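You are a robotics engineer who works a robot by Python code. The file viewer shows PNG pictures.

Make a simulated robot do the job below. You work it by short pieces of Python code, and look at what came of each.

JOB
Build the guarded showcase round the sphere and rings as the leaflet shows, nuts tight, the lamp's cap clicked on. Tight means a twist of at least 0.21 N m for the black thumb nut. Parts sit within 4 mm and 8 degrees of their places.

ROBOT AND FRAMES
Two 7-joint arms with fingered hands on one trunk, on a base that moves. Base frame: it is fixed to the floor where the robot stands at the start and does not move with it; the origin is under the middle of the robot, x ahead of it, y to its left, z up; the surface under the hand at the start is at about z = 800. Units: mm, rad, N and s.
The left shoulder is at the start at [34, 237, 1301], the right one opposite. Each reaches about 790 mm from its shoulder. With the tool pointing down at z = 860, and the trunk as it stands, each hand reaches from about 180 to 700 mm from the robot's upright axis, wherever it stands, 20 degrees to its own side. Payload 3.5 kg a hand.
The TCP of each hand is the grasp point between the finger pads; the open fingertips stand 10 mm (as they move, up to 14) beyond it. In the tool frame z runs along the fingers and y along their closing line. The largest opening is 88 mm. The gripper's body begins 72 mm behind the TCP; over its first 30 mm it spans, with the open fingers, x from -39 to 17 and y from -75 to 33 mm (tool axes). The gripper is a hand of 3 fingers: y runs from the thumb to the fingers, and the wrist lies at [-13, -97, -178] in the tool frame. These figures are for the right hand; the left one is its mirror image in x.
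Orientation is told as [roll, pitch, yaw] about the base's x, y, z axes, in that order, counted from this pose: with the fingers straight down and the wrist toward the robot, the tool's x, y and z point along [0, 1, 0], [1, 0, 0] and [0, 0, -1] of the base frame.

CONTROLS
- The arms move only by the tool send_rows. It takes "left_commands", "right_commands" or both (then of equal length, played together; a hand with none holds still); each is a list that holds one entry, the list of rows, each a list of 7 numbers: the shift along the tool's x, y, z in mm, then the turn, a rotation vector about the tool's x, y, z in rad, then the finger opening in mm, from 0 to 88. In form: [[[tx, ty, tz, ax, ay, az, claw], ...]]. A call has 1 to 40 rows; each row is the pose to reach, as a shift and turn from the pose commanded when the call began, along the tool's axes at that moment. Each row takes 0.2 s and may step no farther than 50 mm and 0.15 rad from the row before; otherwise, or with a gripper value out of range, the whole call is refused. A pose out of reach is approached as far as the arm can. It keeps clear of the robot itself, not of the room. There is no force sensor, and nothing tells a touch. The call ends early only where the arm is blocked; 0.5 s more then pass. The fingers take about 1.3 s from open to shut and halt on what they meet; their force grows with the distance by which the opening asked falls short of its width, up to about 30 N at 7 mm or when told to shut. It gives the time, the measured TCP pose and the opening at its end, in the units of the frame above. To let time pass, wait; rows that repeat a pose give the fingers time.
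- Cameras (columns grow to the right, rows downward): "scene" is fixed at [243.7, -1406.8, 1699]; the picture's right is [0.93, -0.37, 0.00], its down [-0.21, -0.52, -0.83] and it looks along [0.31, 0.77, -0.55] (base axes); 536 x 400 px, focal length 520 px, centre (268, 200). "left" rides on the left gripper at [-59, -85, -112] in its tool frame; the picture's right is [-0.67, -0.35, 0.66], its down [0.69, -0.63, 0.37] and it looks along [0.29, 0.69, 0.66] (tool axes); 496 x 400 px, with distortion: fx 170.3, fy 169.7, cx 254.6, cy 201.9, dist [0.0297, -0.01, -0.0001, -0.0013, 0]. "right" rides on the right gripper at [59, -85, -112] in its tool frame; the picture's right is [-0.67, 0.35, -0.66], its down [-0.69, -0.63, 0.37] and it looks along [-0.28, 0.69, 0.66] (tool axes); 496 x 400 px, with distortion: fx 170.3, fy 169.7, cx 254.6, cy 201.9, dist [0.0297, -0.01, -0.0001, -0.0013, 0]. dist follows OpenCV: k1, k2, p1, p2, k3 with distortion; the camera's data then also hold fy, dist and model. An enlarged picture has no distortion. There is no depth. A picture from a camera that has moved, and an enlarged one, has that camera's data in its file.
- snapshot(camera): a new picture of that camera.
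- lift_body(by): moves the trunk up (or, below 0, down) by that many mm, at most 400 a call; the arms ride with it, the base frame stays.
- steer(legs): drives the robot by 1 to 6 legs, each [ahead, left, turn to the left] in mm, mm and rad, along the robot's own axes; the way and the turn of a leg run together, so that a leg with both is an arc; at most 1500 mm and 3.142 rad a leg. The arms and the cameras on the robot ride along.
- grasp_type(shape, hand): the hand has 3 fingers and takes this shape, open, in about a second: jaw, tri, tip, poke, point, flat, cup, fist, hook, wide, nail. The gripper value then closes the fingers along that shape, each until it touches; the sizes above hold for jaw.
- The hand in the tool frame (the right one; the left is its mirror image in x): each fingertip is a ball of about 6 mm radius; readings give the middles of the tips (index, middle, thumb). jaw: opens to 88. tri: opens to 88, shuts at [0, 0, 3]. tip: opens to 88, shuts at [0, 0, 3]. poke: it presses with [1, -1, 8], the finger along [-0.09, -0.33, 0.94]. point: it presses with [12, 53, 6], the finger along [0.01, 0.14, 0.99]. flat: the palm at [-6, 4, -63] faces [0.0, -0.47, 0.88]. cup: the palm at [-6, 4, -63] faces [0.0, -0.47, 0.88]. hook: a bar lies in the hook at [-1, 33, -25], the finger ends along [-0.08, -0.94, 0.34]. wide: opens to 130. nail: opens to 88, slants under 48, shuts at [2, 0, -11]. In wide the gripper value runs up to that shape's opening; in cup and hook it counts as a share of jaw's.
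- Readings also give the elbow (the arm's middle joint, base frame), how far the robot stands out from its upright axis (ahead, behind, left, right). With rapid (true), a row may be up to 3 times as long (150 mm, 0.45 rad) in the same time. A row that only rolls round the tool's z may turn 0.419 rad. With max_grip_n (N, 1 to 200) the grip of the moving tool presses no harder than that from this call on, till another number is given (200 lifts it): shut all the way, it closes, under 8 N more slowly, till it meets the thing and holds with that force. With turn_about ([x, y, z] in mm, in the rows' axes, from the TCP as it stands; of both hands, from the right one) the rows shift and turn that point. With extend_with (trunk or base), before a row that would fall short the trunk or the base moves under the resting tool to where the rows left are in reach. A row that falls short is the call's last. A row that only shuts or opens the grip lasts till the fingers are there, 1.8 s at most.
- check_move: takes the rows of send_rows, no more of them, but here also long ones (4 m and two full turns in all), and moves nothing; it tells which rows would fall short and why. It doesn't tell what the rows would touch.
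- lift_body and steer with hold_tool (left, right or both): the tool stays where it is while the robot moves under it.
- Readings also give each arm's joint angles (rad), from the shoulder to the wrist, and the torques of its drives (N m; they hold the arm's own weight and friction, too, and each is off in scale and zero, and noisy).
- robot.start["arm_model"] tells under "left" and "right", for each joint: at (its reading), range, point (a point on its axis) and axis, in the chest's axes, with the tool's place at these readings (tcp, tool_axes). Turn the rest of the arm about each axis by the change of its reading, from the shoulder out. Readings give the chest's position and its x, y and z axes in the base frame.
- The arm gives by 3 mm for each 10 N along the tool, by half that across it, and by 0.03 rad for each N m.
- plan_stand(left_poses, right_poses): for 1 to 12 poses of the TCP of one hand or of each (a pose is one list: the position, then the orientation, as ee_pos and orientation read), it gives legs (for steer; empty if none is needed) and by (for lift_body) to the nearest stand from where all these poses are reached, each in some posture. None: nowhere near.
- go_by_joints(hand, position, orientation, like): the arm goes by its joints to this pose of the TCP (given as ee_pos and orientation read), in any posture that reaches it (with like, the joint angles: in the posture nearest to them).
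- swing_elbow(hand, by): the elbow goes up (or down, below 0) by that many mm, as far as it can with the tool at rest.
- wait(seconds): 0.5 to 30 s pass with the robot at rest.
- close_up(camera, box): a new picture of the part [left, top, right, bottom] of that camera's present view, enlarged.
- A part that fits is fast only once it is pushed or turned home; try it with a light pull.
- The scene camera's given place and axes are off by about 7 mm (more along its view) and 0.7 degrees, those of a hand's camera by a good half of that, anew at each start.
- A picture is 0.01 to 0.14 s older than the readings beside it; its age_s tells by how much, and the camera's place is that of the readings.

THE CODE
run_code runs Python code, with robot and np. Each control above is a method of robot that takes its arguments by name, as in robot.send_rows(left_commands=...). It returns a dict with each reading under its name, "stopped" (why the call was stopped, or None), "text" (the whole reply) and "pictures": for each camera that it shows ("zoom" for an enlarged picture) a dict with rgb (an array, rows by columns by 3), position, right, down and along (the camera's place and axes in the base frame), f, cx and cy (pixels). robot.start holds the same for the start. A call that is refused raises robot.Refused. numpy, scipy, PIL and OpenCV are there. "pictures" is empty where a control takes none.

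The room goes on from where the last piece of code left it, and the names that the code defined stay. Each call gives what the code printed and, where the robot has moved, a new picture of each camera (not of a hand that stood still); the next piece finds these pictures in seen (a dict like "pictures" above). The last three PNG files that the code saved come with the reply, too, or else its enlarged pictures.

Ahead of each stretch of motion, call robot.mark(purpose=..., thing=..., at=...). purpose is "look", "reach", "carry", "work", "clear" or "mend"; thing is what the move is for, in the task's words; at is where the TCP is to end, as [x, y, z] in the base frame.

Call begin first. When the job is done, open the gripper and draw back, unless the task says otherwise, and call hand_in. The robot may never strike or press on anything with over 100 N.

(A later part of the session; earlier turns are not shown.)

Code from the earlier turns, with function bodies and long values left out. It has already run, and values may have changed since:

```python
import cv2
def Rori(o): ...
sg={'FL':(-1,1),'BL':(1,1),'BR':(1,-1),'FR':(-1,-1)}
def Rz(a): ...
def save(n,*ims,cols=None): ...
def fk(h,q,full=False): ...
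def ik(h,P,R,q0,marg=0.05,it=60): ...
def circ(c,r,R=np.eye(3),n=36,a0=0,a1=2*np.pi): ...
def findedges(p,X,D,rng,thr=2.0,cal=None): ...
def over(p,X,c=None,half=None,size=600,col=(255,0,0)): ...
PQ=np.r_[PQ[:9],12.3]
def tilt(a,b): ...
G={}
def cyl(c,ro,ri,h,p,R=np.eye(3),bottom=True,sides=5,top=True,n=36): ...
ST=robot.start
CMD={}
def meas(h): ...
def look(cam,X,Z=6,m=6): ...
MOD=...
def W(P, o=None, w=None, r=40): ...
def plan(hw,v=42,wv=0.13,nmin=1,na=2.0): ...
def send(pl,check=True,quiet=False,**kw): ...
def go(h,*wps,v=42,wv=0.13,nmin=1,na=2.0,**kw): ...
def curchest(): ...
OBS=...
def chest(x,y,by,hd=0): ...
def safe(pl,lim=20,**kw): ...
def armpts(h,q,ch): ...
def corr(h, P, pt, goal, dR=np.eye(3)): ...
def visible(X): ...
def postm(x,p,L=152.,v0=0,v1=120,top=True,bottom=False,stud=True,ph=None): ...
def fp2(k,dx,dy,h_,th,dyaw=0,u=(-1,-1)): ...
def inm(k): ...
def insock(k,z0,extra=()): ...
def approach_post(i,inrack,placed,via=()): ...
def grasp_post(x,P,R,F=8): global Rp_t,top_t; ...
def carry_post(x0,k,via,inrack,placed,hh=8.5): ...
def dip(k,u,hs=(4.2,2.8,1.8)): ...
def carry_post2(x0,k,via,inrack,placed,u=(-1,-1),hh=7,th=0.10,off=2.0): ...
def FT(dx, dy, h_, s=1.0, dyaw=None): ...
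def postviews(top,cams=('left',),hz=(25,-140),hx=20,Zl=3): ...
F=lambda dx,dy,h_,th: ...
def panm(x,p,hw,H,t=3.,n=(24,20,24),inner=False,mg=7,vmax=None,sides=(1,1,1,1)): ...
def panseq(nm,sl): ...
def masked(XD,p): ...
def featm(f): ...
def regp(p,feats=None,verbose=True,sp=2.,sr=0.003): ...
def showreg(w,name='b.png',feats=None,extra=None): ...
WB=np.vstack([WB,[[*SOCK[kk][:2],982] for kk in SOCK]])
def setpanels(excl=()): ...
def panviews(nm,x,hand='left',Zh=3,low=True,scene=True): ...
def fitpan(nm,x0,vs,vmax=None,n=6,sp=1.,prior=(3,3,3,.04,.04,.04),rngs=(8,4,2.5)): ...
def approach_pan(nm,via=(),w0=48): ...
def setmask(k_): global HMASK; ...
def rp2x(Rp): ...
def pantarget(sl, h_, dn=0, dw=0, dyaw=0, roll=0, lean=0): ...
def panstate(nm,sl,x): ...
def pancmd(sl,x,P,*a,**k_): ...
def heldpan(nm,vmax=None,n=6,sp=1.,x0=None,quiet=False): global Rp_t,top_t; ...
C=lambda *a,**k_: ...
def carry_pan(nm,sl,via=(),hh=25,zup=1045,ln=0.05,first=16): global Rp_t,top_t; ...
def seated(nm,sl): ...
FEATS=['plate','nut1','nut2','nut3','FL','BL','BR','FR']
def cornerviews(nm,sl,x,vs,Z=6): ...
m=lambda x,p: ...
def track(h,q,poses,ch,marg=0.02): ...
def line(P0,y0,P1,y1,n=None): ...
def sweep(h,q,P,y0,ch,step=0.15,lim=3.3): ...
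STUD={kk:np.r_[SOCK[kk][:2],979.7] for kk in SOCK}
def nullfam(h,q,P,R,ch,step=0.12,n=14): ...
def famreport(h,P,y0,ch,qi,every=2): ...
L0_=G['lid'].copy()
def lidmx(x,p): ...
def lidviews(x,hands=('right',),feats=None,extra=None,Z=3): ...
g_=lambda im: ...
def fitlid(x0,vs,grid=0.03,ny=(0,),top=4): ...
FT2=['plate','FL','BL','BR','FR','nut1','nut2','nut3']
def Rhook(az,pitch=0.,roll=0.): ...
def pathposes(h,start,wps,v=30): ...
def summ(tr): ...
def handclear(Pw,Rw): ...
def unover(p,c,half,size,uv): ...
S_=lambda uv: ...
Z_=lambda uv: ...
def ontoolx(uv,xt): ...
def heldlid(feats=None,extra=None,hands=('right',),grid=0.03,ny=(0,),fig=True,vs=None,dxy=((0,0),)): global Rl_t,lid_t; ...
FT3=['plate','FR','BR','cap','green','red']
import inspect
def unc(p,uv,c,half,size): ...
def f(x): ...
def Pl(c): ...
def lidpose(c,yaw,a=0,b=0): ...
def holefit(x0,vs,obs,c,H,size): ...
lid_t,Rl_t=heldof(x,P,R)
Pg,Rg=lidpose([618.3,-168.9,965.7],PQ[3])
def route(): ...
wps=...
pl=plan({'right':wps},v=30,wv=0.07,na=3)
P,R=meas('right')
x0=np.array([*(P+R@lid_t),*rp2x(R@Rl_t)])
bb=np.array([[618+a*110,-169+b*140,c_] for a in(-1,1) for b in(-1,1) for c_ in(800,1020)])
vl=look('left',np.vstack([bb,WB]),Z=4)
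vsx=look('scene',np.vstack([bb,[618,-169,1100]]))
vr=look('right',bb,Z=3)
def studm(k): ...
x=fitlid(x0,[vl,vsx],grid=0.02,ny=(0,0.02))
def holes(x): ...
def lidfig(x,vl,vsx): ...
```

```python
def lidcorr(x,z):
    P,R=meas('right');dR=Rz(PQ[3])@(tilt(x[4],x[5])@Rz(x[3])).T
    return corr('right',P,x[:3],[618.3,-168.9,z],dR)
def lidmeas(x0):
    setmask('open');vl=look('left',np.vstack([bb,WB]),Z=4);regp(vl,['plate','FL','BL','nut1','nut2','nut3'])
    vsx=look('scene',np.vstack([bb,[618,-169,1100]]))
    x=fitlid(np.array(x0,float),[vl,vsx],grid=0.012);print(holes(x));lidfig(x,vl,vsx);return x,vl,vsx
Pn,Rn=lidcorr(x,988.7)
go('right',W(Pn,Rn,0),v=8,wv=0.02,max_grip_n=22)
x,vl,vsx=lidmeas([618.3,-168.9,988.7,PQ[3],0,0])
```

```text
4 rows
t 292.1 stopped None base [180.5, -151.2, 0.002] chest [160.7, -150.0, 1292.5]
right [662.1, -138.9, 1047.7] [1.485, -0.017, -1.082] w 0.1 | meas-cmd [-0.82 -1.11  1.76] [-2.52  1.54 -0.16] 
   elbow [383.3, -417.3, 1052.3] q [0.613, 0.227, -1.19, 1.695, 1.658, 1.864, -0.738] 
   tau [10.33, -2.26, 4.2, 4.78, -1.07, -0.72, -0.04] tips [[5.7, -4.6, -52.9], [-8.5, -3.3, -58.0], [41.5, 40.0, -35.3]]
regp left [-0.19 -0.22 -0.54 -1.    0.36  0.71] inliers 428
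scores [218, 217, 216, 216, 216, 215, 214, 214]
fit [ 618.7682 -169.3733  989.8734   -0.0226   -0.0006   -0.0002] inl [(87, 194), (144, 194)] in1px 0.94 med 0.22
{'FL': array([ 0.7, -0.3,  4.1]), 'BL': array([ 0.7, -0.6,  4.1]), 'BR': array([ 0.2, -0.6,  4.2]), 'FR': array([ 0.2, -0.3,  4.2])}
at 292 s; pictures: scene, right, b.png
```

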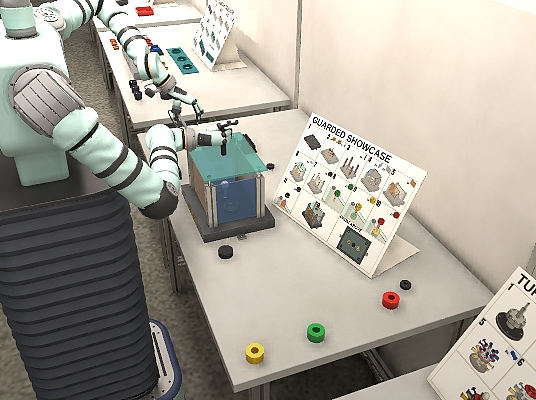

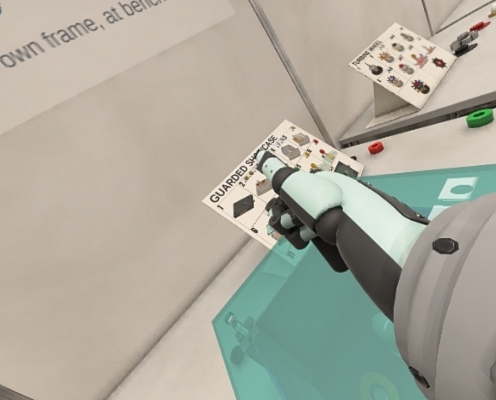

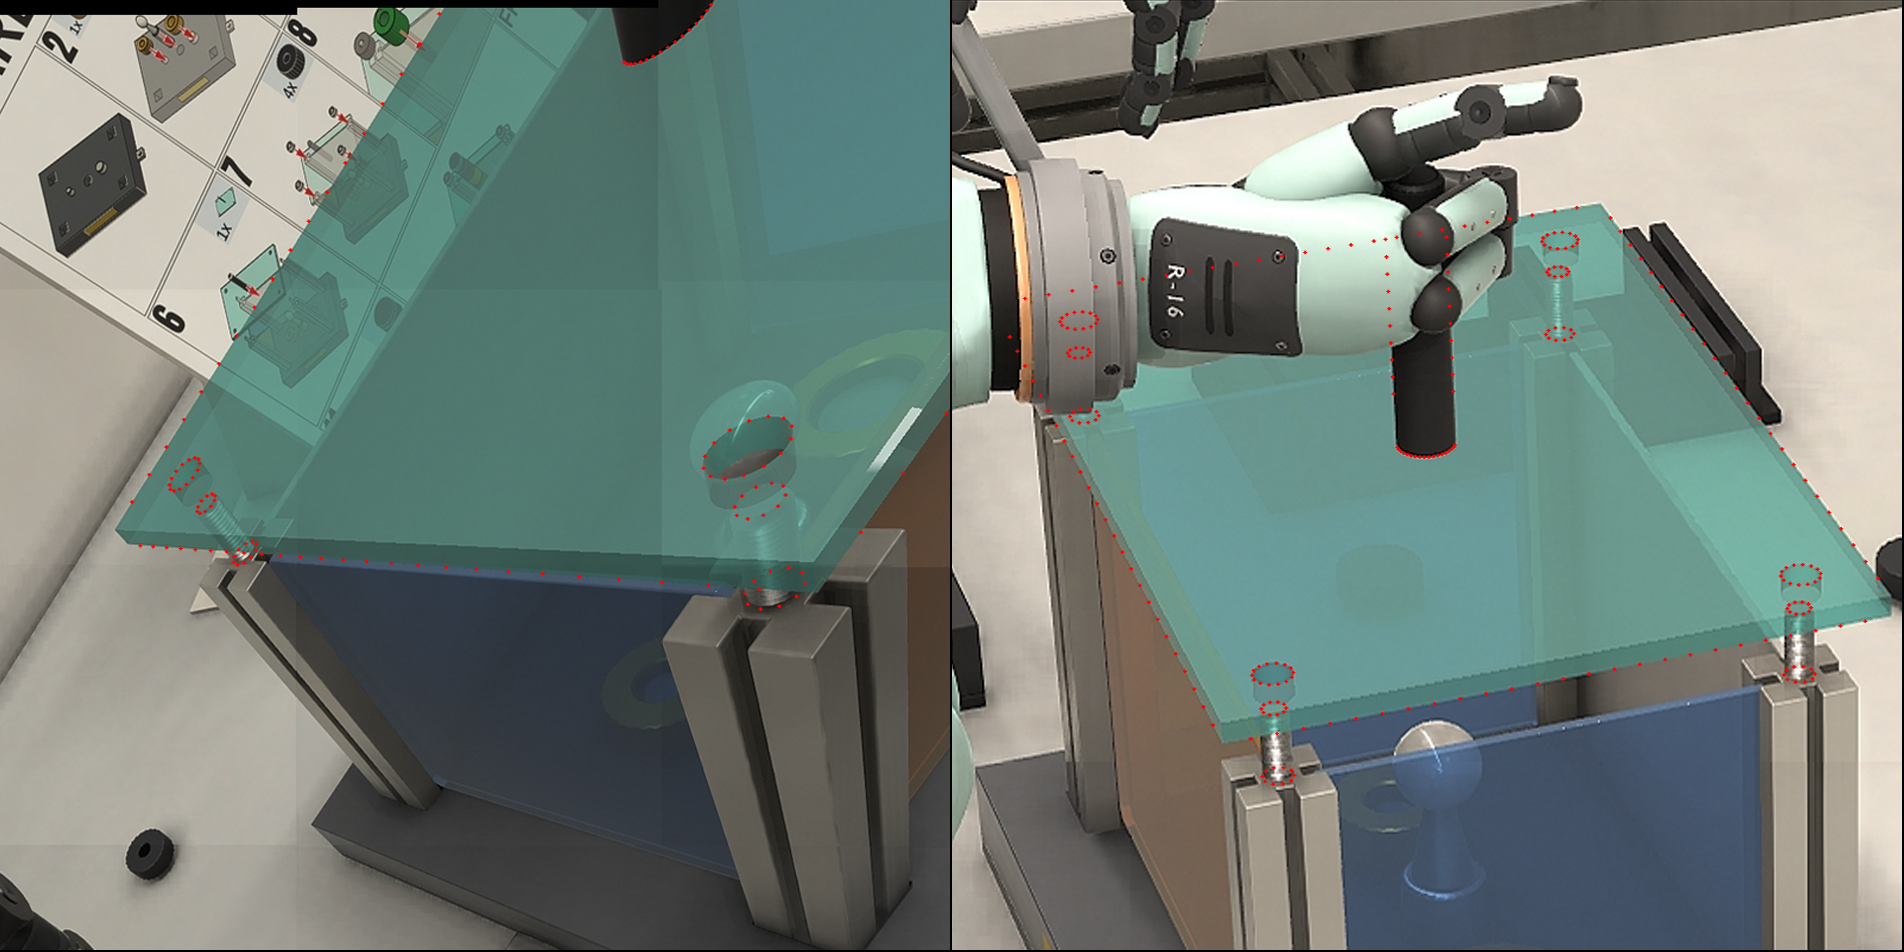

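```python
Pn,Rn=lidcorr(x,966.0)
go('right',W(Pn,Rn,0),v=5,wv=0.02,max_grip_n=22)
x,vl,vsx=lidmeas([618.3,-168.9,966,PQ[3],0,0])
```

```text
7 rows
t 293.8 stopped None base [180.5, -151.2, 0.002] chest [161.7, -151.9, 1292.6]
right [662.7, -136.0, 1022.8] [1.483, -0.017, -1.082] w 0.1 | meas-cmd [0.31 1.24 0.73] [-4.04  3.1  -2.65] 
   elbow [383.4, -412.2, 1049.4] q [0.618, 0.22, -1.232, 1.62, 1.662, 1.852, -0.654] 
   tau [10.03, -1.18, 4.01, 4.36, -0.62, -0.39, -0.05] tips [[5.7, -4.6, -52.9], [-8.5, -3.3, -58.0], [41.5, 40.0, -35.3]]
regp left [-0.34 -0.05 -0.66 -1.37  0.21  0.61] inliers 390
scores [227, 225, 225, 225, 225, 224, 223, 223]
fit [ 619.3633 -168.0629  966.0808   -0.0207   -0.        0.0003] inl [(96, 194), (146, 194)] in1px 0.92 med 0.18
{'FL': array([  1.1,   0.9, -19.6]), 'BL': array([  1.1,   0.8, -19.6]), 'BR': array([  1. ,   0.8, -19.6]), 'FR': array([  1. ,   0.9, -19.6])}
at 294 s; pictures: scene, right, b.png
```

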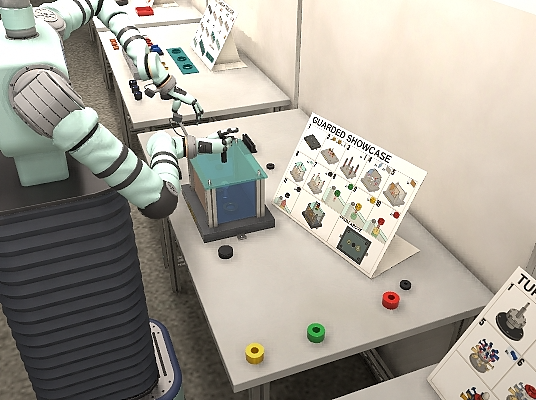

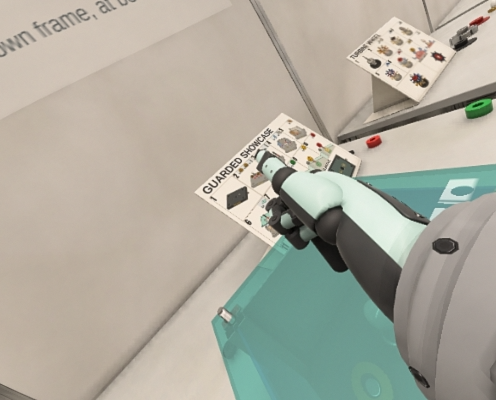

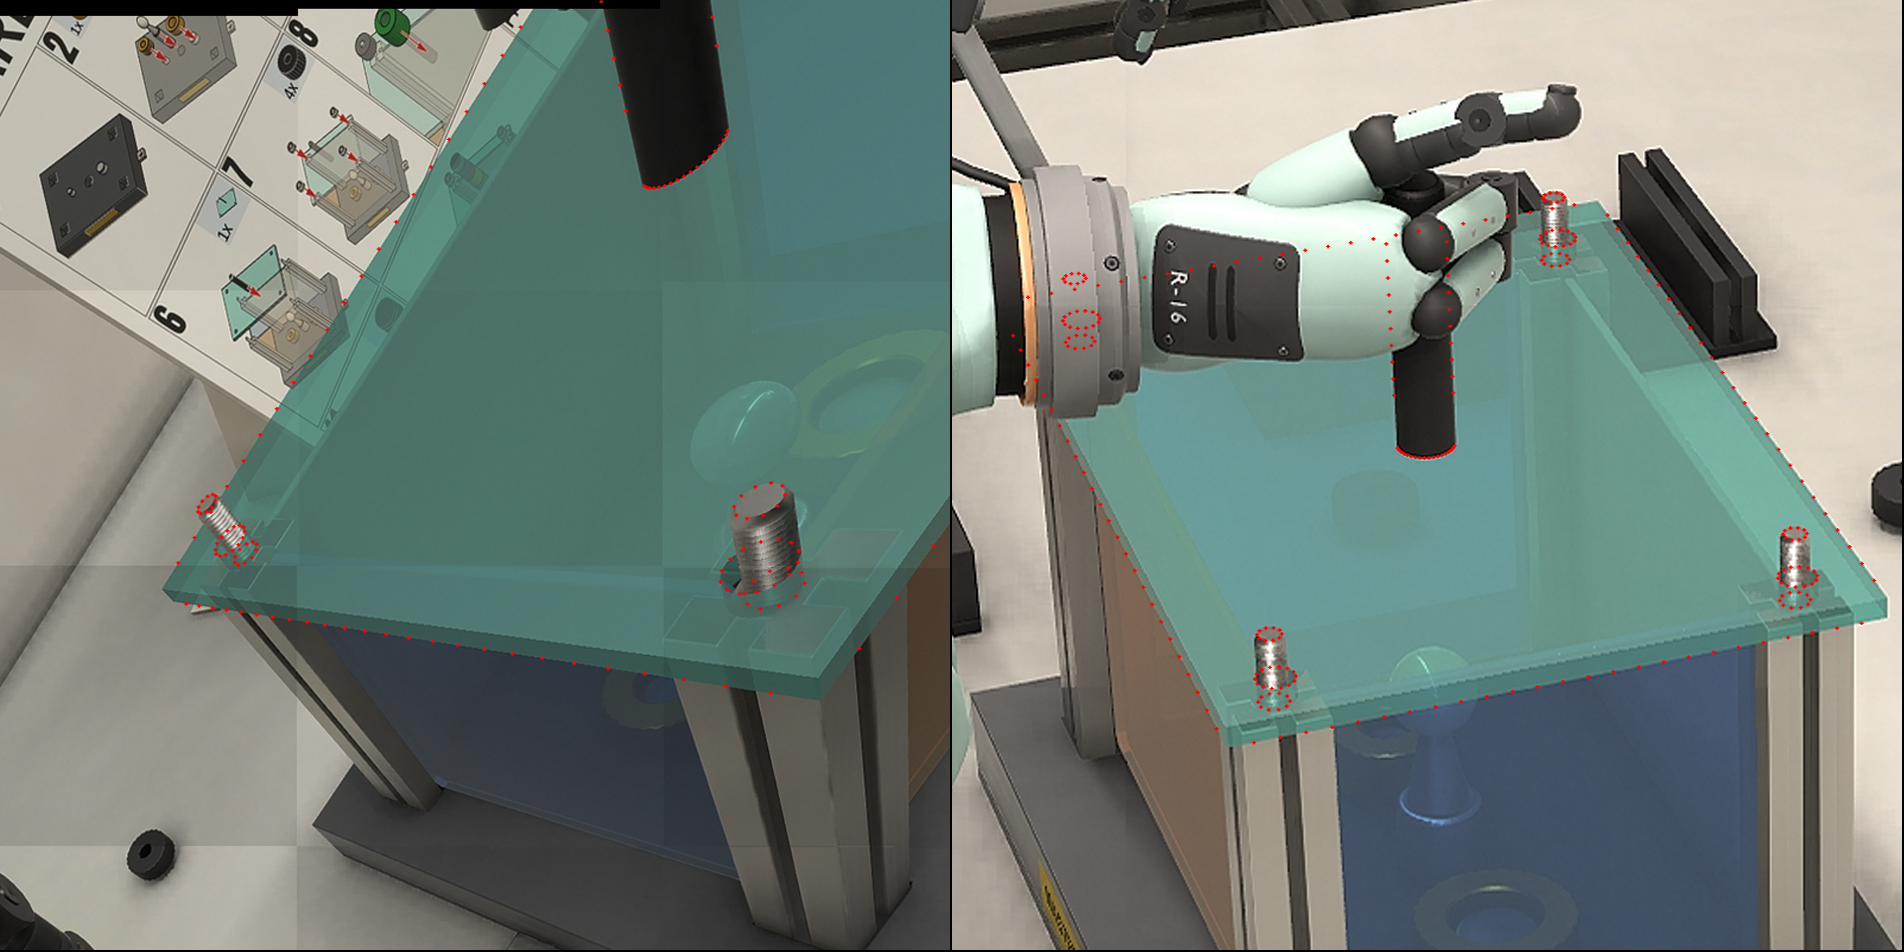

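```python
LIDX=x.copy();P0,R0=CMD['right'][:2];PH0=P0.copy()
robot.mark(purpose='clear',thing='lid',at=[float(v) for v in P0+[-20,0,75]])
ps=[(P0+R0@[0,-1,-1],R0,12.),(P0+R0@[0,-3.5,-3.5],R0,22.),(P0+R0@[0,-6,-6],R0,30.)]
send({'right':ps})
print(ST['right_width'])
x,vl,vsx=lidmeas(LIDX)
```

```text
3 rows
t 294.9 stopped None base [180.5, -151.2, 0.002] chest [161.8, -151.8, 1292.7]
right [654.3, -133.4, 1022.2] [1.488, -0.012, -1.082] w 16.7 | meas-cmd [ 0.02  1.37 -0.28] [ 2.72  1.04 -2.57] 
   elbow [378.8, -410.5, 1046.5] q [0.599, 0.211, -1.237, 1.634, 1.634, 1.869, -0.668] 
   tau [8.67, -1.22, 3.49, 4.32, -0.65, -0.35, -0.07] tips [[5.5, 10.0, -31.0], [-7.9, 10.0, -26.6], [41.5, 40.0, -35.3]]
16.7
regp left [-0.18 -0.1  -0.61 -0.97  0.53  0.58] inliers 393
scores [226, 226, 225, 225, 224, 222, 222, 221]
fit [ 619.3632 -168.3155  966.1273   -0.0206    0.0003    0.0008] inl [(97, 194), (136, 194)] in1px 0.94 med 0.18
{'FL': array([  1.1,   0.6, -19.5]), 'BL': array([  1.1,   0.6, -19.6]), 'BR': array([  1. ,   0.6, -19.7]), 'FR': array([  1. ,   0.6, -19.5])}
at 295 s; pictures: scene, right, b.png
```

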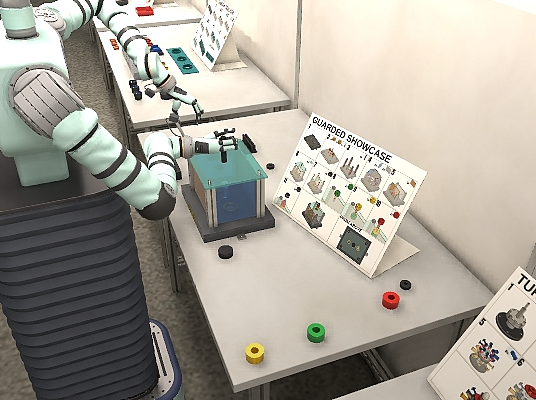

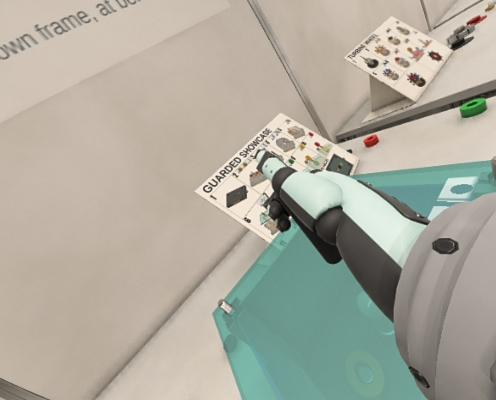

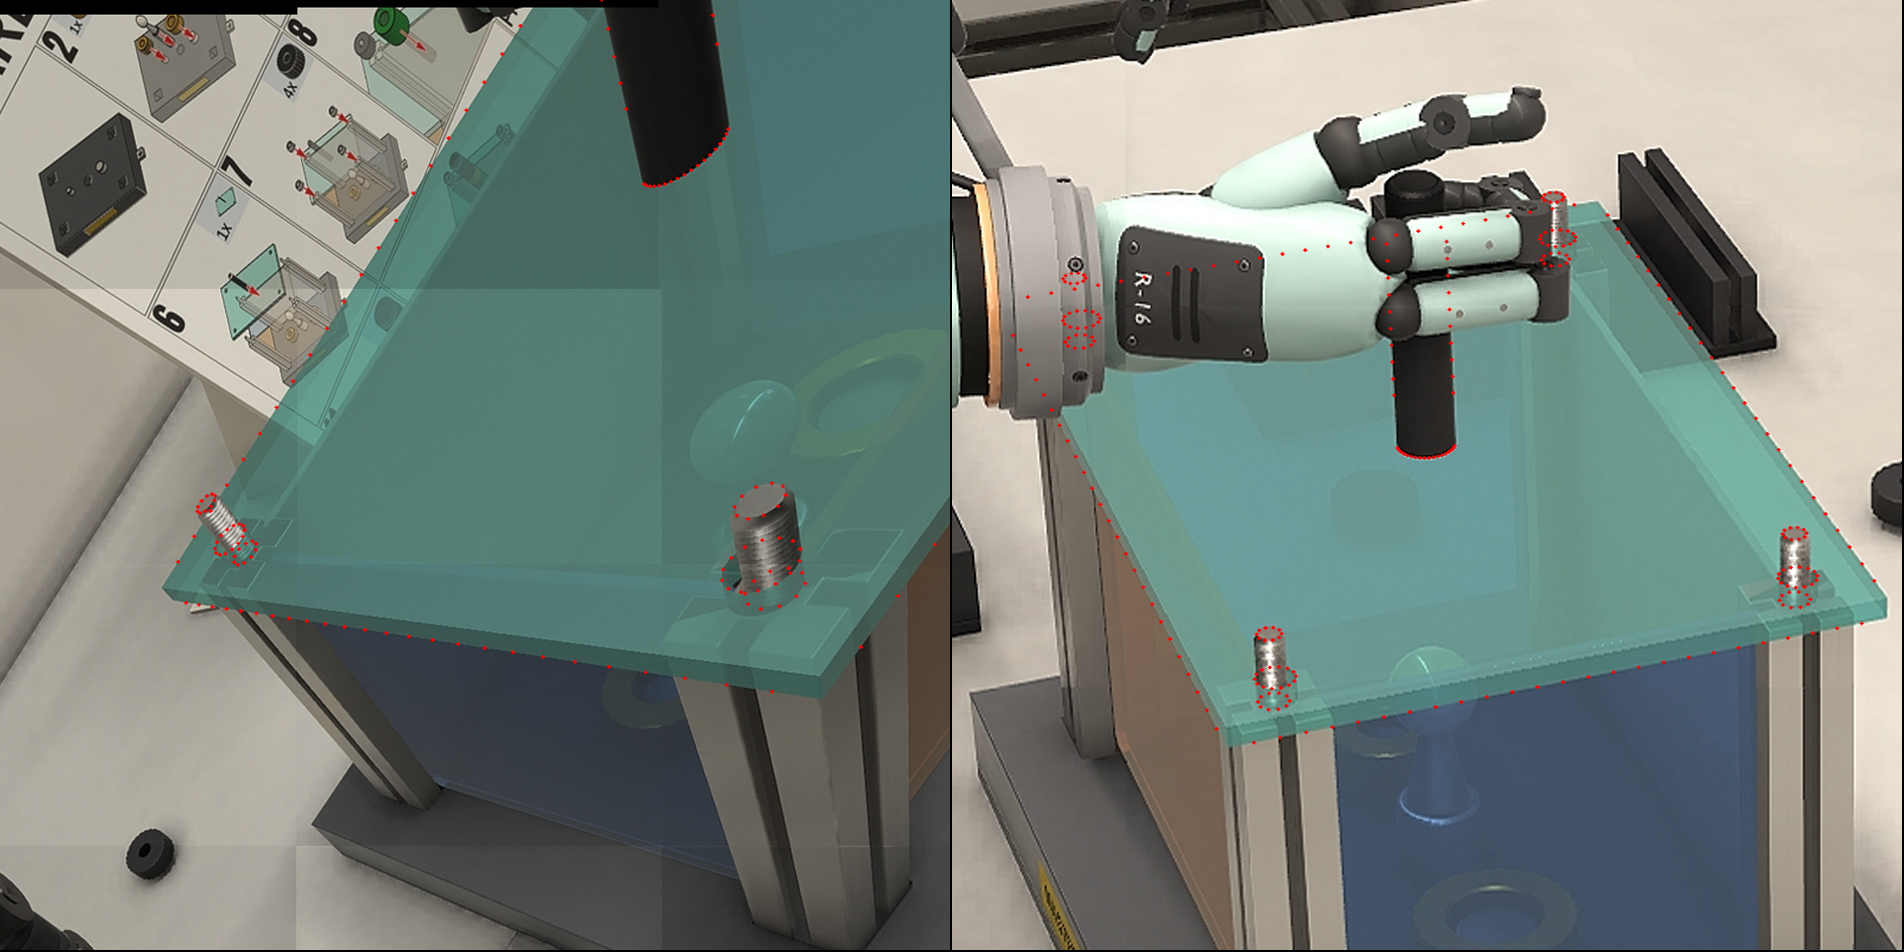

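```python
OBS['lid']=([619,-168.5,963],[88,118,3],Rz(PQ[3]));OBS['pole']=([619.3,-168.3,1005],[8,8,39],np.eye(3))
print(G['nut1'],G['nut2'],G['nut3'],G['nut4'],G['cap'],MOD['nut1'])
ch=curchest();ql=np.array(ST['left_joint angles'])
P,Rt,pts,axs=fk('left',ql,True);print('links',np.linalg.norm(pts[3]-pts[1]),np.linalg.norm(pts[5]-pts[3]))
for k in('FL','BL'):
    print(k);famreport('left',np.r_[STUD[k][:2],982],-0.5,ch,ql)
```

```text
[585.61  62.44 812.62  13.75   4.37   9.18] [671.95  65.4  812.6   13.72   4.35   9.18] [834.94   6.66 812.69  13.7    4.39   9.12] [ 926.23 -654.32  812.39   13.75    4.53    8.93] [ 551.02 -368.79  816.47   19.89    0.     15.98] (<function <lambda> at 0x7ffacd7f54e0>, [5, 5, 3, 0.5, 0.5, 1])
links 302.5130890571104 287.35807857043835
FL
   elbow [ 499.   82. 1431.] q [ 2.03  0.48 -2.52  2.22  0.32 -0.88  2.82] range 0.00 [(-0.5, 'lim2'), (-0.5, 'lim2')]
   elbow [ 499.   82. 1431.] q [ 2.03  0.48 -2.52  2.22  0.32 -0.88  2.82] range 0.00 [(-0.5, 'lim2'), (-0.5, 'lim2')]
   elbow [ 499.   82. 1431.] q [ 2.03  0.48 -2.52  2.22  0.32 -0.88  2.82] range 0.00 [(-0.5, 'lim2'), (-0.5, 'lim2')]
   elbow [ 499.   83. 1430.] q [ 2.03  0.48 -2.51  2.22  0.32 -0.88  2.81] range 0.00 [(-0.5, 'lim2'), (-0.5, 'lim2')]
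   elbow [ 502.  117. 1416.] q [ 1.95  0.58 -2.42  2.22  0.41 -0.9   2.62] range 3.45 [(-0.2, 'lim6'), (-3.65, 'end')]
   elbow [ 500.  175. 1378.] q [ 1.77  0.75 -2.22  2.23  0.57 -0.97  2.31] range 3.75 [(0.1, 'lim6'), (-3.65, 'end')]
   elbow [ 488.  221. 1330.] q [ 1.55  0.87 -1.97  2.24  0.7  -1.08  2.04] range 3.90 [(0.25, 'lim6'), (-3.65, 'end')]
   elbow [ 468.  254. 1274.] q [ 1.29  0.93 -1.69  2.24  0.81 -1.21  1.81] range 1.65 [(0.25, 'lim6'), (-1.4, 'lim2')]
   elbow [ 440.  271. 1215.] q [ 1.02  0.92 -1.39  2.24  0.88 -1.35  1.61] range 3.90 [(0.25, 'lim6'), (-3.65, 'end')]
   elbow [ 406.  270. 1151.] q [ 0.75  0.84 -1.1   2.24  0.93 -1.51  1.42] range 4.05 [(0.4, 'ik'), (-3.65, 'end')]
   elbow [ 363.  246. 1087.] q [ 0.51  0.68 -0.83  2.23  0.95 -1.68  1.22] range 3.90 [(0.25, 'col'), (-3.65, 'end')]
   elbow [ 316.  195. 1032.] q [ 0.31  0.44 -0.6   2.22  0.92 -1.85  1.  ] range 3.60 [(-0.05, 'col'), (-3.65, 'end')]
   elbow [ 272.  122. 1000.] q [ 0.17  0.16 -0.41  2.21  0.84 -1.97  0.74] range 2.70 [(-0.5, 'col'), (-3.2, 'lim4')]
   elbow [240.  40. 997.] q [ 0.07 -0.14 -0.27  2.2   0.7  -2.02  0.44] range 0.00 [(-0.5, 'col'), (-0.5, 'col')]
   elbow [ 226.  -19. 1011.] q [ 0.02 -0.35 -0.17  2.2   0.57 -2.01  0.2 ] range 0.00 [(-0.5, 'lim1'), (-0.5, 'lim1')]
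BL
   elbow [ 507.   86. 1409.] q [ 1.96  0.47 -2.52  1.68  0.24 -0.33  2.55] range 1.95 [(-0.5, 'lim2'), (-2.45, 'ik')]
   elbow [ 507.   86. 1409.] q [ 1.96  0.47 -2.52  1.68  0.24 -0.33  2.55] range 1.95 [(-0.5, 'lim2'), (-2.45, 'ik')]
   elbow [ 507.   86. 1409.] q [ 1.96  0.47 -2.52  1.68  0.24 -0.33  2.55] range 1.95 [(-0.5, 'lim2'), (-2.45, 'ik')]
   elbow [ 507.   86. 1409.] q [ 1.96  0.47 -2.52  1.68  0.24 -0.33  2.55] range 1.95 [(-0.5, 'lim2'), (-2.45, 'ik')]
   elbow [ 509.  112. 1398.] q [ 1.89  0.55 -2.41  1.69  0.5  -0.37  2.21] range 2.55 [(0.1, 'lim2'), (-2.45, 'ik')]
   elbow [ 509.  144. 1378.] q [ 1.8   0.64 -2.25  1.69  0.74 -0.45  1.87] range 3.45 [(1.0, 'lim6'), (-2.45, 'ik')]
   elbow [ 504.  180. 1344.] q [ 1.64  0.74 -2.02  1.7   0.93 -0.59  1.58] range 1.80 [(0.85, 'lim6'), (-0.95, 'lim2')]
   elbow [ 494.  211. 1297.] q [ 1.43  0.8  -1.73  1.7   1.04 -0.78  1.36] range 3.15 [(0.85, 'lim6'), (-2.3, 'lim4')]
   elbow [ 477.  228. 1242.] q [ 1.2   0.8  -1.41  1.7   1.08 -0.98  1.19] range 3.30 [(0.85, 'lim6'), (-2.45, 'ik')]
   elbow [ 456.  228. 1181.] q [ 0.97  0.73 -1.09  1.7   1.09 -1.19  1.04] range 3.30 [(0.85, 'lim6'), (-2.45, 'ik')]
   elbow [ 429.  206. 1122.] q [ 0.77  0.58 -0.78  1.69  1.05 -1.4   0.89] range 3.90 [(1.45, 'lim6'), (-2.45, 'ik')]
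   elbow [ 400.  160. 1071.] q [ 0.61  0.36 -0.5   1.68  0.97 -1.6   0.71] range 2.85 [(0.4, 'col'), (-2.45, 'ik')]
   elbow [ 373.   96. 1041.] q [ 0.52  0.1  -0.24  1.67  0.83 -1.74  0.5 ] range 2.10 [(-0.35, 'col'), (-2.45, 'ik')]
   elbow [ 354.   26. 1037.] q [ 0.49 -0.16  0.    1.67  0.65 -1.81  0.26] range 0.00 [(-0.5, 'col'), (-0.5, 'col')]
   elbow [ 346.  -23. 1049.] q [ 0.51 -0.35  0.19  1.67  0.49 -1.81  0.06] range 0.00 [(-0.5, 'lim1'), (-0.5, 'lim1')]
at 295 s; pictures: none, as the robot has not moved
```

```python
def cyc(P,y0,y1,n=2):
    L=[]
    for i in range(n): L+=line(P,y0,P,y1)+line(P,y1,P,y0)
    return L
def nutseq(Pst,yst,nut,y0,stud,ys,y1):
    n=np.r_[nut[:2],811.];s=np.r_[stud[:2],985.];up=np.r_[nut[:2],1010]
    return line(Pst,yst,n+[0,0,60],y0)+line(n+[0,0,60],y0,n,y0)+line(n,y0,up,ys)+line(up,ys,s+[0,0,25],ys)+line(s+[0,0,25],ys,s,ys)+cyc(s,ys,y1)
Pl0,Rl0=CMD['left'][:2]
for qq in nullfam('left',ql,Pl0,Rl0,ch,step=0.1)[10:26]:
    a=nutseq(Pl0,-0.3,G['nut1'],0.0,STUD['FL'],0.1,-3.1);tr=track('left',qq,a,ch)
    b=line(np.r_[STUD['FL'][:2],985],0.1,np.r_[STUD['FL'][:2],1010],0.1)+line(np.r_[STUD['FL'][:2],1010],0.1,np.r_[G['nut2'][:2],1000],0.1)+nutseq(np.r_[G['nut2'][:2],1000],0.1,G['nut2'],0.1,STUD['BL'],0.7,-2.2);t2=track('left',tr[-1][0],b,ch)
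    print(armpts('left',qq,ch)[2].round(),qq,summ(tr),tr[-1][6].round(),'|',summ(t2),t2[-1][6].round())
```

```text
[ 422.  299. 1376.] [ 1.66  1.22 -2.23  2.24  0.51 -0.8   2.02] ok 1 lim 0.20 obs 40 col 131 chest 141 jump 0.12 [ 508.  173. 1314.] | ok 1 lim 0.16 obs 11 col 151 chest 141 jump 0.56 [ 521.  111. 1305.]
[ 413.  311. 1361.] [ 1.57  1.27 -2.12  2.24  0.57 -0.83  1.92] ok 1 lim 0.11 obs 40 col 131 chest 141 jump 0.13 [ 501.  191. 1285.] | ok 1 lim 0.18 obs 11 col 151 chest 141 jump 0.48 [ 520.  113. 1302.]
[ 404.  321. 1347.] [ 1.47  1.3  -1.99  2.25  0.63 -0.86  1.82] ok 1 lim 0.02 obs 40 col 131 chest 141 jump 0.15 [ 493.  203. 1259.] | ok 1 lim 0.22 obs 11 col 151 chest 141 jump 0.33 [ 519.  120. 1287.]
[ 395.  329. 1332.] [ 1.36  1.32 -1.86  2.25  0.69 -0.9   1.74] ok 1 lim 0.02 obs 40 col 131 chest 141 jump 0.17 [ 493.  203. 1259.] | ok 1 lim 0.22 obs 11 col 151 chest 141 jump 0.33 [ 519.  120. 1288.]
[ 386.  337. 1318.] [ 1.26  1.34 -1.72  2.26  0.74 -0.94  1.67] ok 1 lim 0.02 obs 40 col 131 chest 141 jump 0.22 [ 493.  203. 1259.] | ok 1 lim 0.22 obs 11 col 151 chest 141 jump 0.33 [ 519.  120. 1288.]
[ 378.  342. 1301.] [ 1.14  1.34 -1.59  2.25  0.78 -0.97  1.6 ] ok 1 lim 0.17 obs 40 col 131 chest 141 jump 0.53 [ 477.  216. 1218.] | ok 1 lim 0.25 obs 11 col 151 chest 141 jump 0.25 [ 513.  133. 1252.]
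[ 370.  347. 1285.] [ 1.03  1.34 -1.45  2.25  0.83 -1.01  1.53] ok 1 lim 0.17 obs 40 col 131 chest 141 jump 0.51 [ 477.  216. 1218.] | ok 1 lim 0.25 obs 11 col 151 chest 141 jump 0.25 [ 513.  133. 1252.]
[ 362.  350. 1268.] [ 0.91  1.33 -1.31  2.25  0.87 -1.06  1.47] ok 1 lim 0.19 obs 40 col 131 chest 141 jump 0.33 [ 473.  218. 1210.] | ok 1 lim 0.25 obs 11 col 151 chest 141 jump 0.24 [ 511.  135. 1245.]
[ 353.  352. 1250.] [ 0.8   1.3  -1.18  2.25  0.9  -1.11  1.41] ok 1 lim 0.21 obs 40 col 127 chest 140 jump 0.25 [ 463.  222. 1189.] | ok 1 lim 0.25 obs 11 col 151 chest 141 jump 0.22 [ 506.  138. 1226.]
[ 343.  352. 1231.] [ 0.69  1.27 -1.04  2.25  0.94 -1.16  1.35] ok 1 lim 0.21 obs 40 col 118 chest 135 jump 0.22 [ 450.  223. 1166.] | ok 1 lim 0.25 obs 11 col 150 chest 141 jump 0.21 [ 499.  139. 1207.]
[ 334.  351. 1209.] [ 0.58  1.22 -0.91  2.24  0.97 -1.22  1.29] ok 1 lim 0.22 obs 40 col 105 chest 129 jump 0.19 [ 436.  222. 1143.] | ok 1 lim 0.25 obs 11 col 135 chest 141 jump 0.21 [ 493.  139. 1189.]
[ 323.  347. 1186.] [ 0.48  1.16 -0.78  2.24  1.   -1.29  1.23] ok 1 lim 0.22 obs 40 col 92 chest 121 jump 0.18 [ 422.  218. 1121.] | ok 1 lim 0.26 obs 11 col 116 chest 137 jump 0.23 [ 485.  137. 1171.]
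[ 312.  339. 1160.] [ 0.4   1.09 -0.65  2.23  1.03 -1.37  1.16] ok 1 lim 0.23 obs 40 col 75 chest 110 jump 0.17 [ 404.  211. 1099.] | ok 1 lim 0.26 obs 11 col 91 chest 131 jump 0.24 [ 475.  131. 1150.]
[ 301.  327. 1133.] [ 0.32  1.   -0.54  2.23  1.05 -1.45  1.09] ok 1 lim 0.23 obs 40 col 51 chest 97 jump 0.16 [ 382.  199. 1073.] | ok 1 lim 0.27 obs 11 col 67 chest 121 jump 0.22 [ 460.  120. 1125.]
[ 290.  311. 1106.] [ 0.25  0.89 -0.44  2.22  1.06 -1.54  1.02] ok 1 lim 0.24 obs 40 col 25 chest 86 jump 0.16 [ 355.  179. 1046.] | ok 1 lim 0.27 obs 11 col 46 chest 105 jump 0.20 [ 439.  100. 1097.]
[ 280.  289. 1079.] [ 0.2   0.77 -0.34  2.22  1.07 -1.64  0.95] ok 1 lim 0.24 obs 40 col 1 chest 76 jump 0.17 [ 325.  151. 1023.] | ok 1 lim 0.28 obs 11 col 26 chest 90 jump 0.18 [ 417.   73. 1075.]
at 295 s; pictures: none, as the robot has not moved
```

```python
qR=np.array([0.49,1.56,-0.77,2.06,1.31,-0.8,0.76]);qL=np.array([1.02,0.92,-1.39,2.24,0.88,-1.35,1.61])
def reach(h,P,ch,yaws=np.arange(-1.5,1.6,0.25),q0=None):
    c,Rc=ch;out=[]
    for y_ in yaws:
        best=None
        for qi in ([q0] if q0 is not None else ([qR,[0.9,0.8,-1.2,1.0,1.0,-0.6,1.0]] if h=='right' else [qL,[0.9,0.8,-1.2,1.0,1.0,-0.6,1.0]])):
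            q,ok=ik(h,Rc.T@(np.array(P)-c),Rc.T@Rori([0,0,y_]),qi,marg=0.1)
            if ok: best=q[3]
        if best is not None: out.append('%.2f(%.1f)'%(y_,best))
    return ' '.join(out)
for st in [(180,-151,0),(241,-351,0),(241,-351,-50),(241,-401,-50),(241,-401,-100),(241,-451,-50),(241,-351,-100)]:
    c_=chest(*st);print(st)
    print('  L nut3',reach('left',[834.9,6.7,810.5],c_));print('  R nut4',reach('right',[926.2,-654.3,810.5],c_));print('  R red',reach('right',[860,-688,812],c_))
```

```text
(180, -151, 0)
  L nut3 
  R nut4 
  R red 
(241, -351, 0)
  L nut3 -0.25(0.4) 0.00(0.7) 0.25(0.7) 0.50(0.7) 0.75(0.6) 1.00(0.3)
  R nut4 
  R red -0.50(0.4) -0.25(0.4)
(241, -351, -50)
  L nut3 -0.75(0.5) -0.50(0.8) -0.25(0.9) 0.00(1.0) 0.25(1.1) 0.50(1.1) 0.75(1.0) 1.00(0.9) 1.25(0.7) 1.50(0.3)
  R nut4 
  R red -1.00(0.7) -0.75(0.8) -0.50(0.9) -0.25(0.9) 0.00(0.9) 0.25(0.8) 0.50(0.6)
(241, -401, -50)
  L nut3 -0.50(0.5) -0.25(0.8) 0.00(0.9) 0.25(1.0) 0.50(1.0) 0.75(1.0) 1.00(0.8) 1.25(0.6)
  R nut4 
  R red -1.00(0.7) -0.75(0.9) -0.50(1.0) -0.25(1.0) 0.00(1.0) 0.25(0.9) 0.50(0.7) 0.75(0.4)
(241, -401, -100)
  L nut3 -0.75(0.7) -0.50(0.9) -0.25(1.1) 0.00(1.2) 0.25(1.2) 0.50(1.3) 0.75(1.2) 1.00(1.1) 1.25(1.0) 1.50(0.8)
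  R nut4 -0.75(0.4) -0.50(0.6) -0.25(0.7) 0.00(0.7) 0.25(0.6)
  R red -1.50(0.5) -1.25(0.8) -1.00(1.0) -0.75(1.1) -0.50(1.2) -0.25(1.3) 0.00(1.2) 0.25(1.2) 0.50(1.1) 0.75(0.9) 1.00(0.6)
(241, -451, -50)
  L nut3 -0.25(0.4) 0.00(0.7) 0.25(0.8) 0.50(0.9) 0.75(0.8) 1.00(0.7) 1.25(0.5)
  R nut4 
  R red -1.00(0.6) -0.75(0.8) -0.50(0.9) -0.25(1.0) 0.00(1.0) 0.25(0.9) 0.50(0.8) 0.75(0.6)
(241, -351, -100)
  L nut3 -1.00(0.6) -0.75(0.9) -0.50(1.1) -0.25(1.2) 0.00(1.3) 0.25(1.3) 0.50(1.3) 0.75(1.3) 1.00(1.2) 1.25(1.0) 1.50(0.9)
  R nut4 -0.75(0.4) -0.50(0.6) -0.25(0.7) 0.00(0.6) 0.25(0.5)
  R red -1.50(0.6) -1.25(0.9) -1.00(1.0) -0.75(1.1) -0.50(1.2) -0.25(1.2) 0.00(1.2) 0.25(1.1) 0.50(1.0) 0.75(0.7) 1.00(0.2)
at 295 s; pictures: none, as the robot has not moved
```

```python
for st in [(241,-401,-100),(241,-401,0),(180,-351,0)]:
    c_=chest(*st)
    for h,k,y0,qi in [('left','FR',-0.8,qL),('left','BR',-0.8,qL),('right','FR',1.0,qR),('right','BR',1.0,qR)]:
        print(st,h,k);famreport(h,np.r_[STUD[k][:2],982],y0,c_,qi,every=3)
```

```text
[ 532.  -13. 1363.] q [ 1.67  0.95 -2.14  1.92  0.69 -0.35  1.37] range 1.95 [(0.55, 'lim6'), (-1.4, 'lim2')]
   elbow [ 514.   22. 1315.] q [ 1.42  1.04 -1.81  1.93  1.03 -0.54  0.96] range 1.50 [(0.55, 'lim6'), (-0.95, 'jump')]
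   elbow [ 487.   44. 1243.] q [ 1.07  1.04 -1.34  1.93  1.2  -0.82  0.72] range 4.65 [(0.7, 'ik'), (-3.95, 'end')]
   elbow [ 453.   36. 1158.] q [ 0.72  0.89 -0.87  1.92  1.27 -1.16  0.57] range 4.50 [(0.7, 'lim5'), (-3.8, 'lim5')]
   elbow [ 416.  -19. 1071.] q [ 0.47  0.58 -0.46  1.91  1.26 -1.56  0.42] range 3.60 [(0.4, 'col'), (-3.2, 'lim5')]
   elbow [ 387. -125. 1018.] q [ 0.35  0.16 -0.11  1.9   1.17 -1.95  0.23] range 2.25 [(-0.35, 'col'), (-2.6, 'lim5')]
   elbow [ 379. -244. 1025.] q [ 0.38 -0.28  0.24  1.9   0.95 -2.2  -0.06] range 0.00 [(-0.8, 'col'), (-0.8, 'col')]
(241, -401, 0) right FR
   elbow [ 485. -447. 1432.] q [ 2.3  -0.12 -2.31  1.87  0.18 -0.53  2.95] range 2.55 [(3.55, 'lim1'), (1.0, 'lim6')]
   elbow [ 510. -473. 1422.] q [ 2.2  -0.03 -2.24  1.87  0.37 -0.55  2.65] range 3.15 [(3.55, 'lim1'), (0.4, 'lim1')]
   elbow [ 552. -531. 1383.] q [ 1.96  0.13 -2.07  1.88  0.7  -0.69  2.12] range 3.45 [(3.4, 'lim1'), (-0.05, 'lim6')]
   elbow [ 576. -595. 1303.] q [ 1.63  0.27 -1.8   1.89  0.91 -0.96  1.69] range 2.85 [(2.8, 'lim2'), (-0.05, 'lim6')]
   elbow [ 556. -637. 1192.] q [ 1.22  0.29 -1.46  1.89  1.   -1.29  1.36] range 3.75 [(3.7, 'lim1'), (-0.05, 'lim6')]
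   elbow [ 487. -633. 1085.] q [ 0.8   0.16 -1.12  1.89  0.96 -1.62  1.04] range 3.15 [(3.7, 'lim1'), (0.55, 'col')]
   elbow [ 386. -578. 1022.] q [ 0.42 -0.1  -0.84  1.87  0.8  -1.85  0.68] range 0.00 [(1.0, 'col'), (1.0, 'col')]
   elbow [ 313. -518. 1020.] q [ 0.16 -0.35 -0.7   1.86  0.59 -1.89  0.34] range 0.00 [(1.0, 'lim1'), (1.0, 'lim1')]
   elbow [ 313. -518. 1020.] q [ 0.16 -0.35 -0.7   1.86  0.59 -1.89  0.34] range 0.00 [(1.0, 'lim1'), (1.0, 'lim1')]
   elbow [ 313. -518. 1020.] q [ 0.16 -0.35 -0.7   1.86  0.59 -1.89  0.34] range 0.00 [(1.0, 'lim1'), (1.0, 'lim1')]
(241, -401, 0) right BR
   elbow [ 544. -510. 1382.] q [ 2.01  0.04 -2.35  1.4   0.21 -0.07  2.37] range 1.50 [(2.2, 'ik'), (0.7, 'lim2')]
   elbow [ 548. -518. 1378.] q [ 1.98  0.07 -2.31  1.4   0.7  -0.09  1.84] range 2.55 [(2.2, 'ik'), (-0.35, 'lim1')]
   elbow [ 559. -540. 1366.] q [ 1.91  0.14 -2.2   1.4   1.15 -0.19  1.33] range 1.95 [(1.15, 'lim2'), (-0.8, 'lim1')]
   elbow [ 576. -594. 1310.] q [ 1.66  0.27 -1.86  1.41  1.3  -0.53  0.98] range 3.00 [(2.2, 'ik'), (-0.8, 'lim1')]
   elbow [ 566. -628. 1220.] q [ 1.31  0.29 -1.42  1.42  1.25 -0.93  0.79] range 3.00 [(2.2, 'ik'), (-0.8, 'lim6')]
   elbow [ 524. -618. 1131.] q [ 0.99  0.15 -0.98  1.41  1.11 -1.3   0.6 ] range 2.55 [(2.2, 'ik'), (-0.35, 'lim1')]
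   elbow [ 461. -562. 1074.] q [ 0.72 -0.12 -0.57  1.39  0.89 -1.58  0.35] range 1.35 [(2.2, 'ik'), (0.85, 'col')]
   elbow [ 420. -511. 1066.] q [ 0.61 -0.35 -0.31  1.38  0.68 -1.68  0.13] range 0.00 [(1.0, 'lim1'), (1.0, 'lim1')]
   elbow [ 420. -511. 1066.] q [ 0.61 -0.35 -0.31  1.38  0.68 -1.68  0.13] range 0.00 [(1.0, 'lim1'), (1.0, 'lim1')]
   elbow [ 420. -511. 1066.] q [ 0.61 -0.35 -0.31  1.38  0.68 -1.68  0.13] range 0.00 [(1.0, 'lim1'), (1.0, 'lim1')]
(180, -351, 0) left FR
   elbow [ 493.  -83. 1427.] q [ 2.    0.58 -2.52  2.18 -0.01 -0.65  2.62] range 0.00 [(-0.8, 'lim2'), (-0.8, 'lim2')]
   elbow [ 493.  -83. 1427.] q [ 2.    0.58 -2.52  2.18 -0.01 -0.65  2.62] range 0.00 [(-0.8, 'lim2'), (-0.8, 'lim2')]
   elbow [ 493.  -39. 1405.] q [ 1.89  0.71 -2.38  2.18  0.2  -0.64  2.28] range 3.90 [(-0.05, 'lim6'), (-3.95, 'end')]
   elbow [ 481.   20. 1357.] q [ 1.66  0.88 -2.1   2.19  0.53 -0.71  1.79] range 4.05 [(0.1, 'lim6'), (-3.95, 'end')]
   elbow [ 458.   65. 1290.] q [ 1.34  0.99 -1.73  2.2   0.8  -0.87  1.39] range 1.65 [(0.25, 'lim6'), (-1.4, 'lim2')]
   elbow [ 422.   86. 1209.] q [ 0.96  0.97 -1.29  2.2   0.98 -1.11  1.1 ] range 4.35 [(0.4, 'ik'), (-3.95, 'end')]
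   elbow [ 372.   70. 1117.] q [ 0.59  0.79 -0.87  2.19  1.09 -1.41  0.86] range 4.20 [(0.25, 'col'), (-3.95, 'end')]
   elbow [ 313.   -0. 1032.] q [ 0.32  0.44 -0.51  2.17  1.12 -1.77  0.62] range 3.30 [(-0.2, 'col'), (-3.5, 'lim4')]
   elbow [ 262. -122.  995.] q [ 0.15 -0.01 -0.23  2.16  1.04 -2.09  0.33] range 0.00 [(-0.8, 'col'), (-0.8, 'col')]
   elbow [ 244. -214. 1011.] q [ 0.1  -0.35 -0.05  2.16  0.88 -2.21  0.05] range 0.00 [(-0.8, 'lim1'), (-0.8, 'lim1')]
(180, -351, 0) left BR
   elbow [ 504.  -79. 1393.] q [ 1.88  0.57 -2.43  1.61 -0.39 -0.11  2.69] range 1.65 [(-0.8, 'lim2'), (-2.45, 'ik')]
   elbow [ 504.  -67. 1387.] q [ 1.85  0.6  -2.37  1.62  0.09 -0.1   2.16] range 1.95 [(-0.5, 'lim2'), (-2.45, 'ik')]
   elbow [ 504.  -56. 1380.] q [ 1.81  0.64 -2.31  1.62  0.57 -0.12  1.64] range 3.45 [(1.0, 'lim6'), (-2.45, 'ik')]
   elbow [ 502.  -34. 1364.] q [ 1.74  0.7  -2.19  1.62  1.03 -0.2   1.12] range 1.80 [(0.85, 'lim6'), (-0.95, 'lim2')]
   elbow [ 491.    9. 1313.] q [ 1.5   0.81 -1.83  1.63  1.29 -0.48  0.77] range 3.15 [(0.85, 'lim6'), (-2.3, 'lim4')]
   elbow [ 468.   35. 1233.] q [ 1.16  0.81 -1.34  1.63  1.33 -0.84  0.61] range 3.30 [(0.85, 'lim6'), (-2.45, 'ik')]
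   elbow [ 436.   22. 1146.] q [ 0.84  0.66 -0.86  1.62  1.29 -1.21  0.48] range 3.60 [(1.15, 'lim5'), (-2.45, 'ik')]
   elbow [ 400.  -41. 1072.] q [ 0.63  0.35 -0.42  1.61  1.17 -1.58  0.32] range 2.70 [(0.25, 'col'), (-2.45, 'ik')]
   elbow [ 371. -140. 1042.] q [ 0.54 -0.04 -0.02  1.6   0.95 -1.87  0.08] range 1.65 [(-0.8, 'col'), (-2.45, 'ik')]
   elbow [ 361. -222. 1059.] q [ 0.59 -0.35  0.32  1.6   0.7  -1.96 -0.19] range 0.00 [(-0.8, 'lim1'), (-0.8, 'lim1')]
(180, -351, 0) right FR
   elbow [ 464. -453. 1427.] q [ 2.17  0.06 -2.42  1.84 -0.09 -0.44  2.95] range 3.15 [(4.15, 'end'), (1.0, 'lim6')]
   elbow [ 490. -498. 1409.] q [ 2.04  0.2  -2.28  1.84  0.29 -0.44  2.39] range 4.80 [(4.15, 'end'), (-0.65, 'lim6')]
   elbow [ 509. -548. 1373.] q [ 1.86  0.34 -2.09  1.85  0.67 -0.54  1.86] range 3.90 [(3.7, 'lim1'), (-0.2, 'lim6')]
   elbow [ 517. -604. 1304.] q [ 1.58  0.46 -1.8   1.86  0.94 -0.78  1.42] range 1.80 [(1.6, 'lim2'), (-0.2, 'lim6')]
   elbow [ 495. -640. 1204.] q [ 1.21  0.47 -1.42  1.86  1.06 -1.12  1.11] range 4.35 [(4.15, 'end'), (-0.2, 'lim6')]
   elbow [ 438. -629. 1102.] q [ 0.83  0.32 -1.03  1.85  1.06 -1.48  0.85] range 3.60 [(3.85, 'lim5'), (0.25, 'col')]
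   elbow [ 355. -565. 1032.] q [ 0.5   0.02 -0.69  1.83  0.95 -1.79  0.55] range 0.00 [(1.0, 'col'), (1.0, 'col')]
   elbow [ 279. -471. 1025.] q [ 0.26 -0.35 -0.43  1.82  0.7  -1.94  0.17] range 0.00 [(1.0, 'lim1'), (1.0, 'lim1')]
   elbow [ 279. -472. 1024.] q [ 0.26 -0.35 -0.43  1.82  0.71 -1.93  0.18] range 0.00 [(1.0, 'lim1'), (1.0, 'lim1')]
   elbow [ 279. -472. 1024.] q [ 0.26 -0.35 -0.43  1.82  0.71 -1.93  0.18] range 0.00 [(1.0, 'lim1'), (1.0, 'lim1')]
(180, -351, 0) right BR
   elbow [ 506. -513. 1358.] q [ 1.87  0.2  -2.31  1.26  2.81 -0.11 -0.43] range 0.60 [(1.6, 'lim4'), (1.0, 'lim4')]
   elbow [ 507. -517. 1356.] q [ 1.85  0.21 -2.28  1.26  2.62 -0.12 -0.26] range 1.05 [(1.9, 'ik'), (0.85, 'ik')]
   elbow [ 512. -534. 1345.] q [ 1.79  0.26 -2.17  1.26  2.09 -0.19  0.2 ] range 1.05 [(1.9, 'ik'), (0.85, 'ik')]
   elbow [ 518. -574. 1302.] q [ 1.6   0.36 -1.85  1.27  1.67 -0.46  0.46] range 2.85 [(1.9, 'ik'), (-0.95, 'ik')]
   elbow [ 506. -602. 1225.] q [ 1.3   0.37 -1.38  1.27  1.45 -0.85  0.45] range 2.85 [(1.9, 'ik'), (-0.95, 'ik')]
   elbow [ 473. -589. 1146.] q [ 1.02  0.23 -0.91  1.26  1.25 -1.22  0.35] range 2.55 [(1.9, 'ik'), (-0.65, 'lim1')]
   elbow [ 427. -534. 1093.] q [ 0.81 -0.03 -0.45  1.25  1.   -1.52  0.16] range 1.95 [(1.9, 'ik'), (-0.05, 'lim1')]
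   elbow [ 386. -461. 1087.] q [ 0.74 -0.35 -0.01  1.24  0.67 -1.67 -0.1 ] range 0.00 [(1.0, 'lim1'), (1.0, 'lim1')]
   elbow [ 387. -462. 1086.] q [ 0.74 -0.35 -0.02  1.24  0.68 -1.67 -0.1 ] range 0.00 [(1.0, 'lim1'), (1.0, 'lim1')]
   elbow [ 387. -462. 1086.] q [ 0.74 -0.35 -0.02  1.24  0.68 -1.67 -0.1 ] range 0.00 [(1.0, 'lim1'), (1.0, 'lim1')]
at 295 s; pictures: none, as the robot has not moved
```

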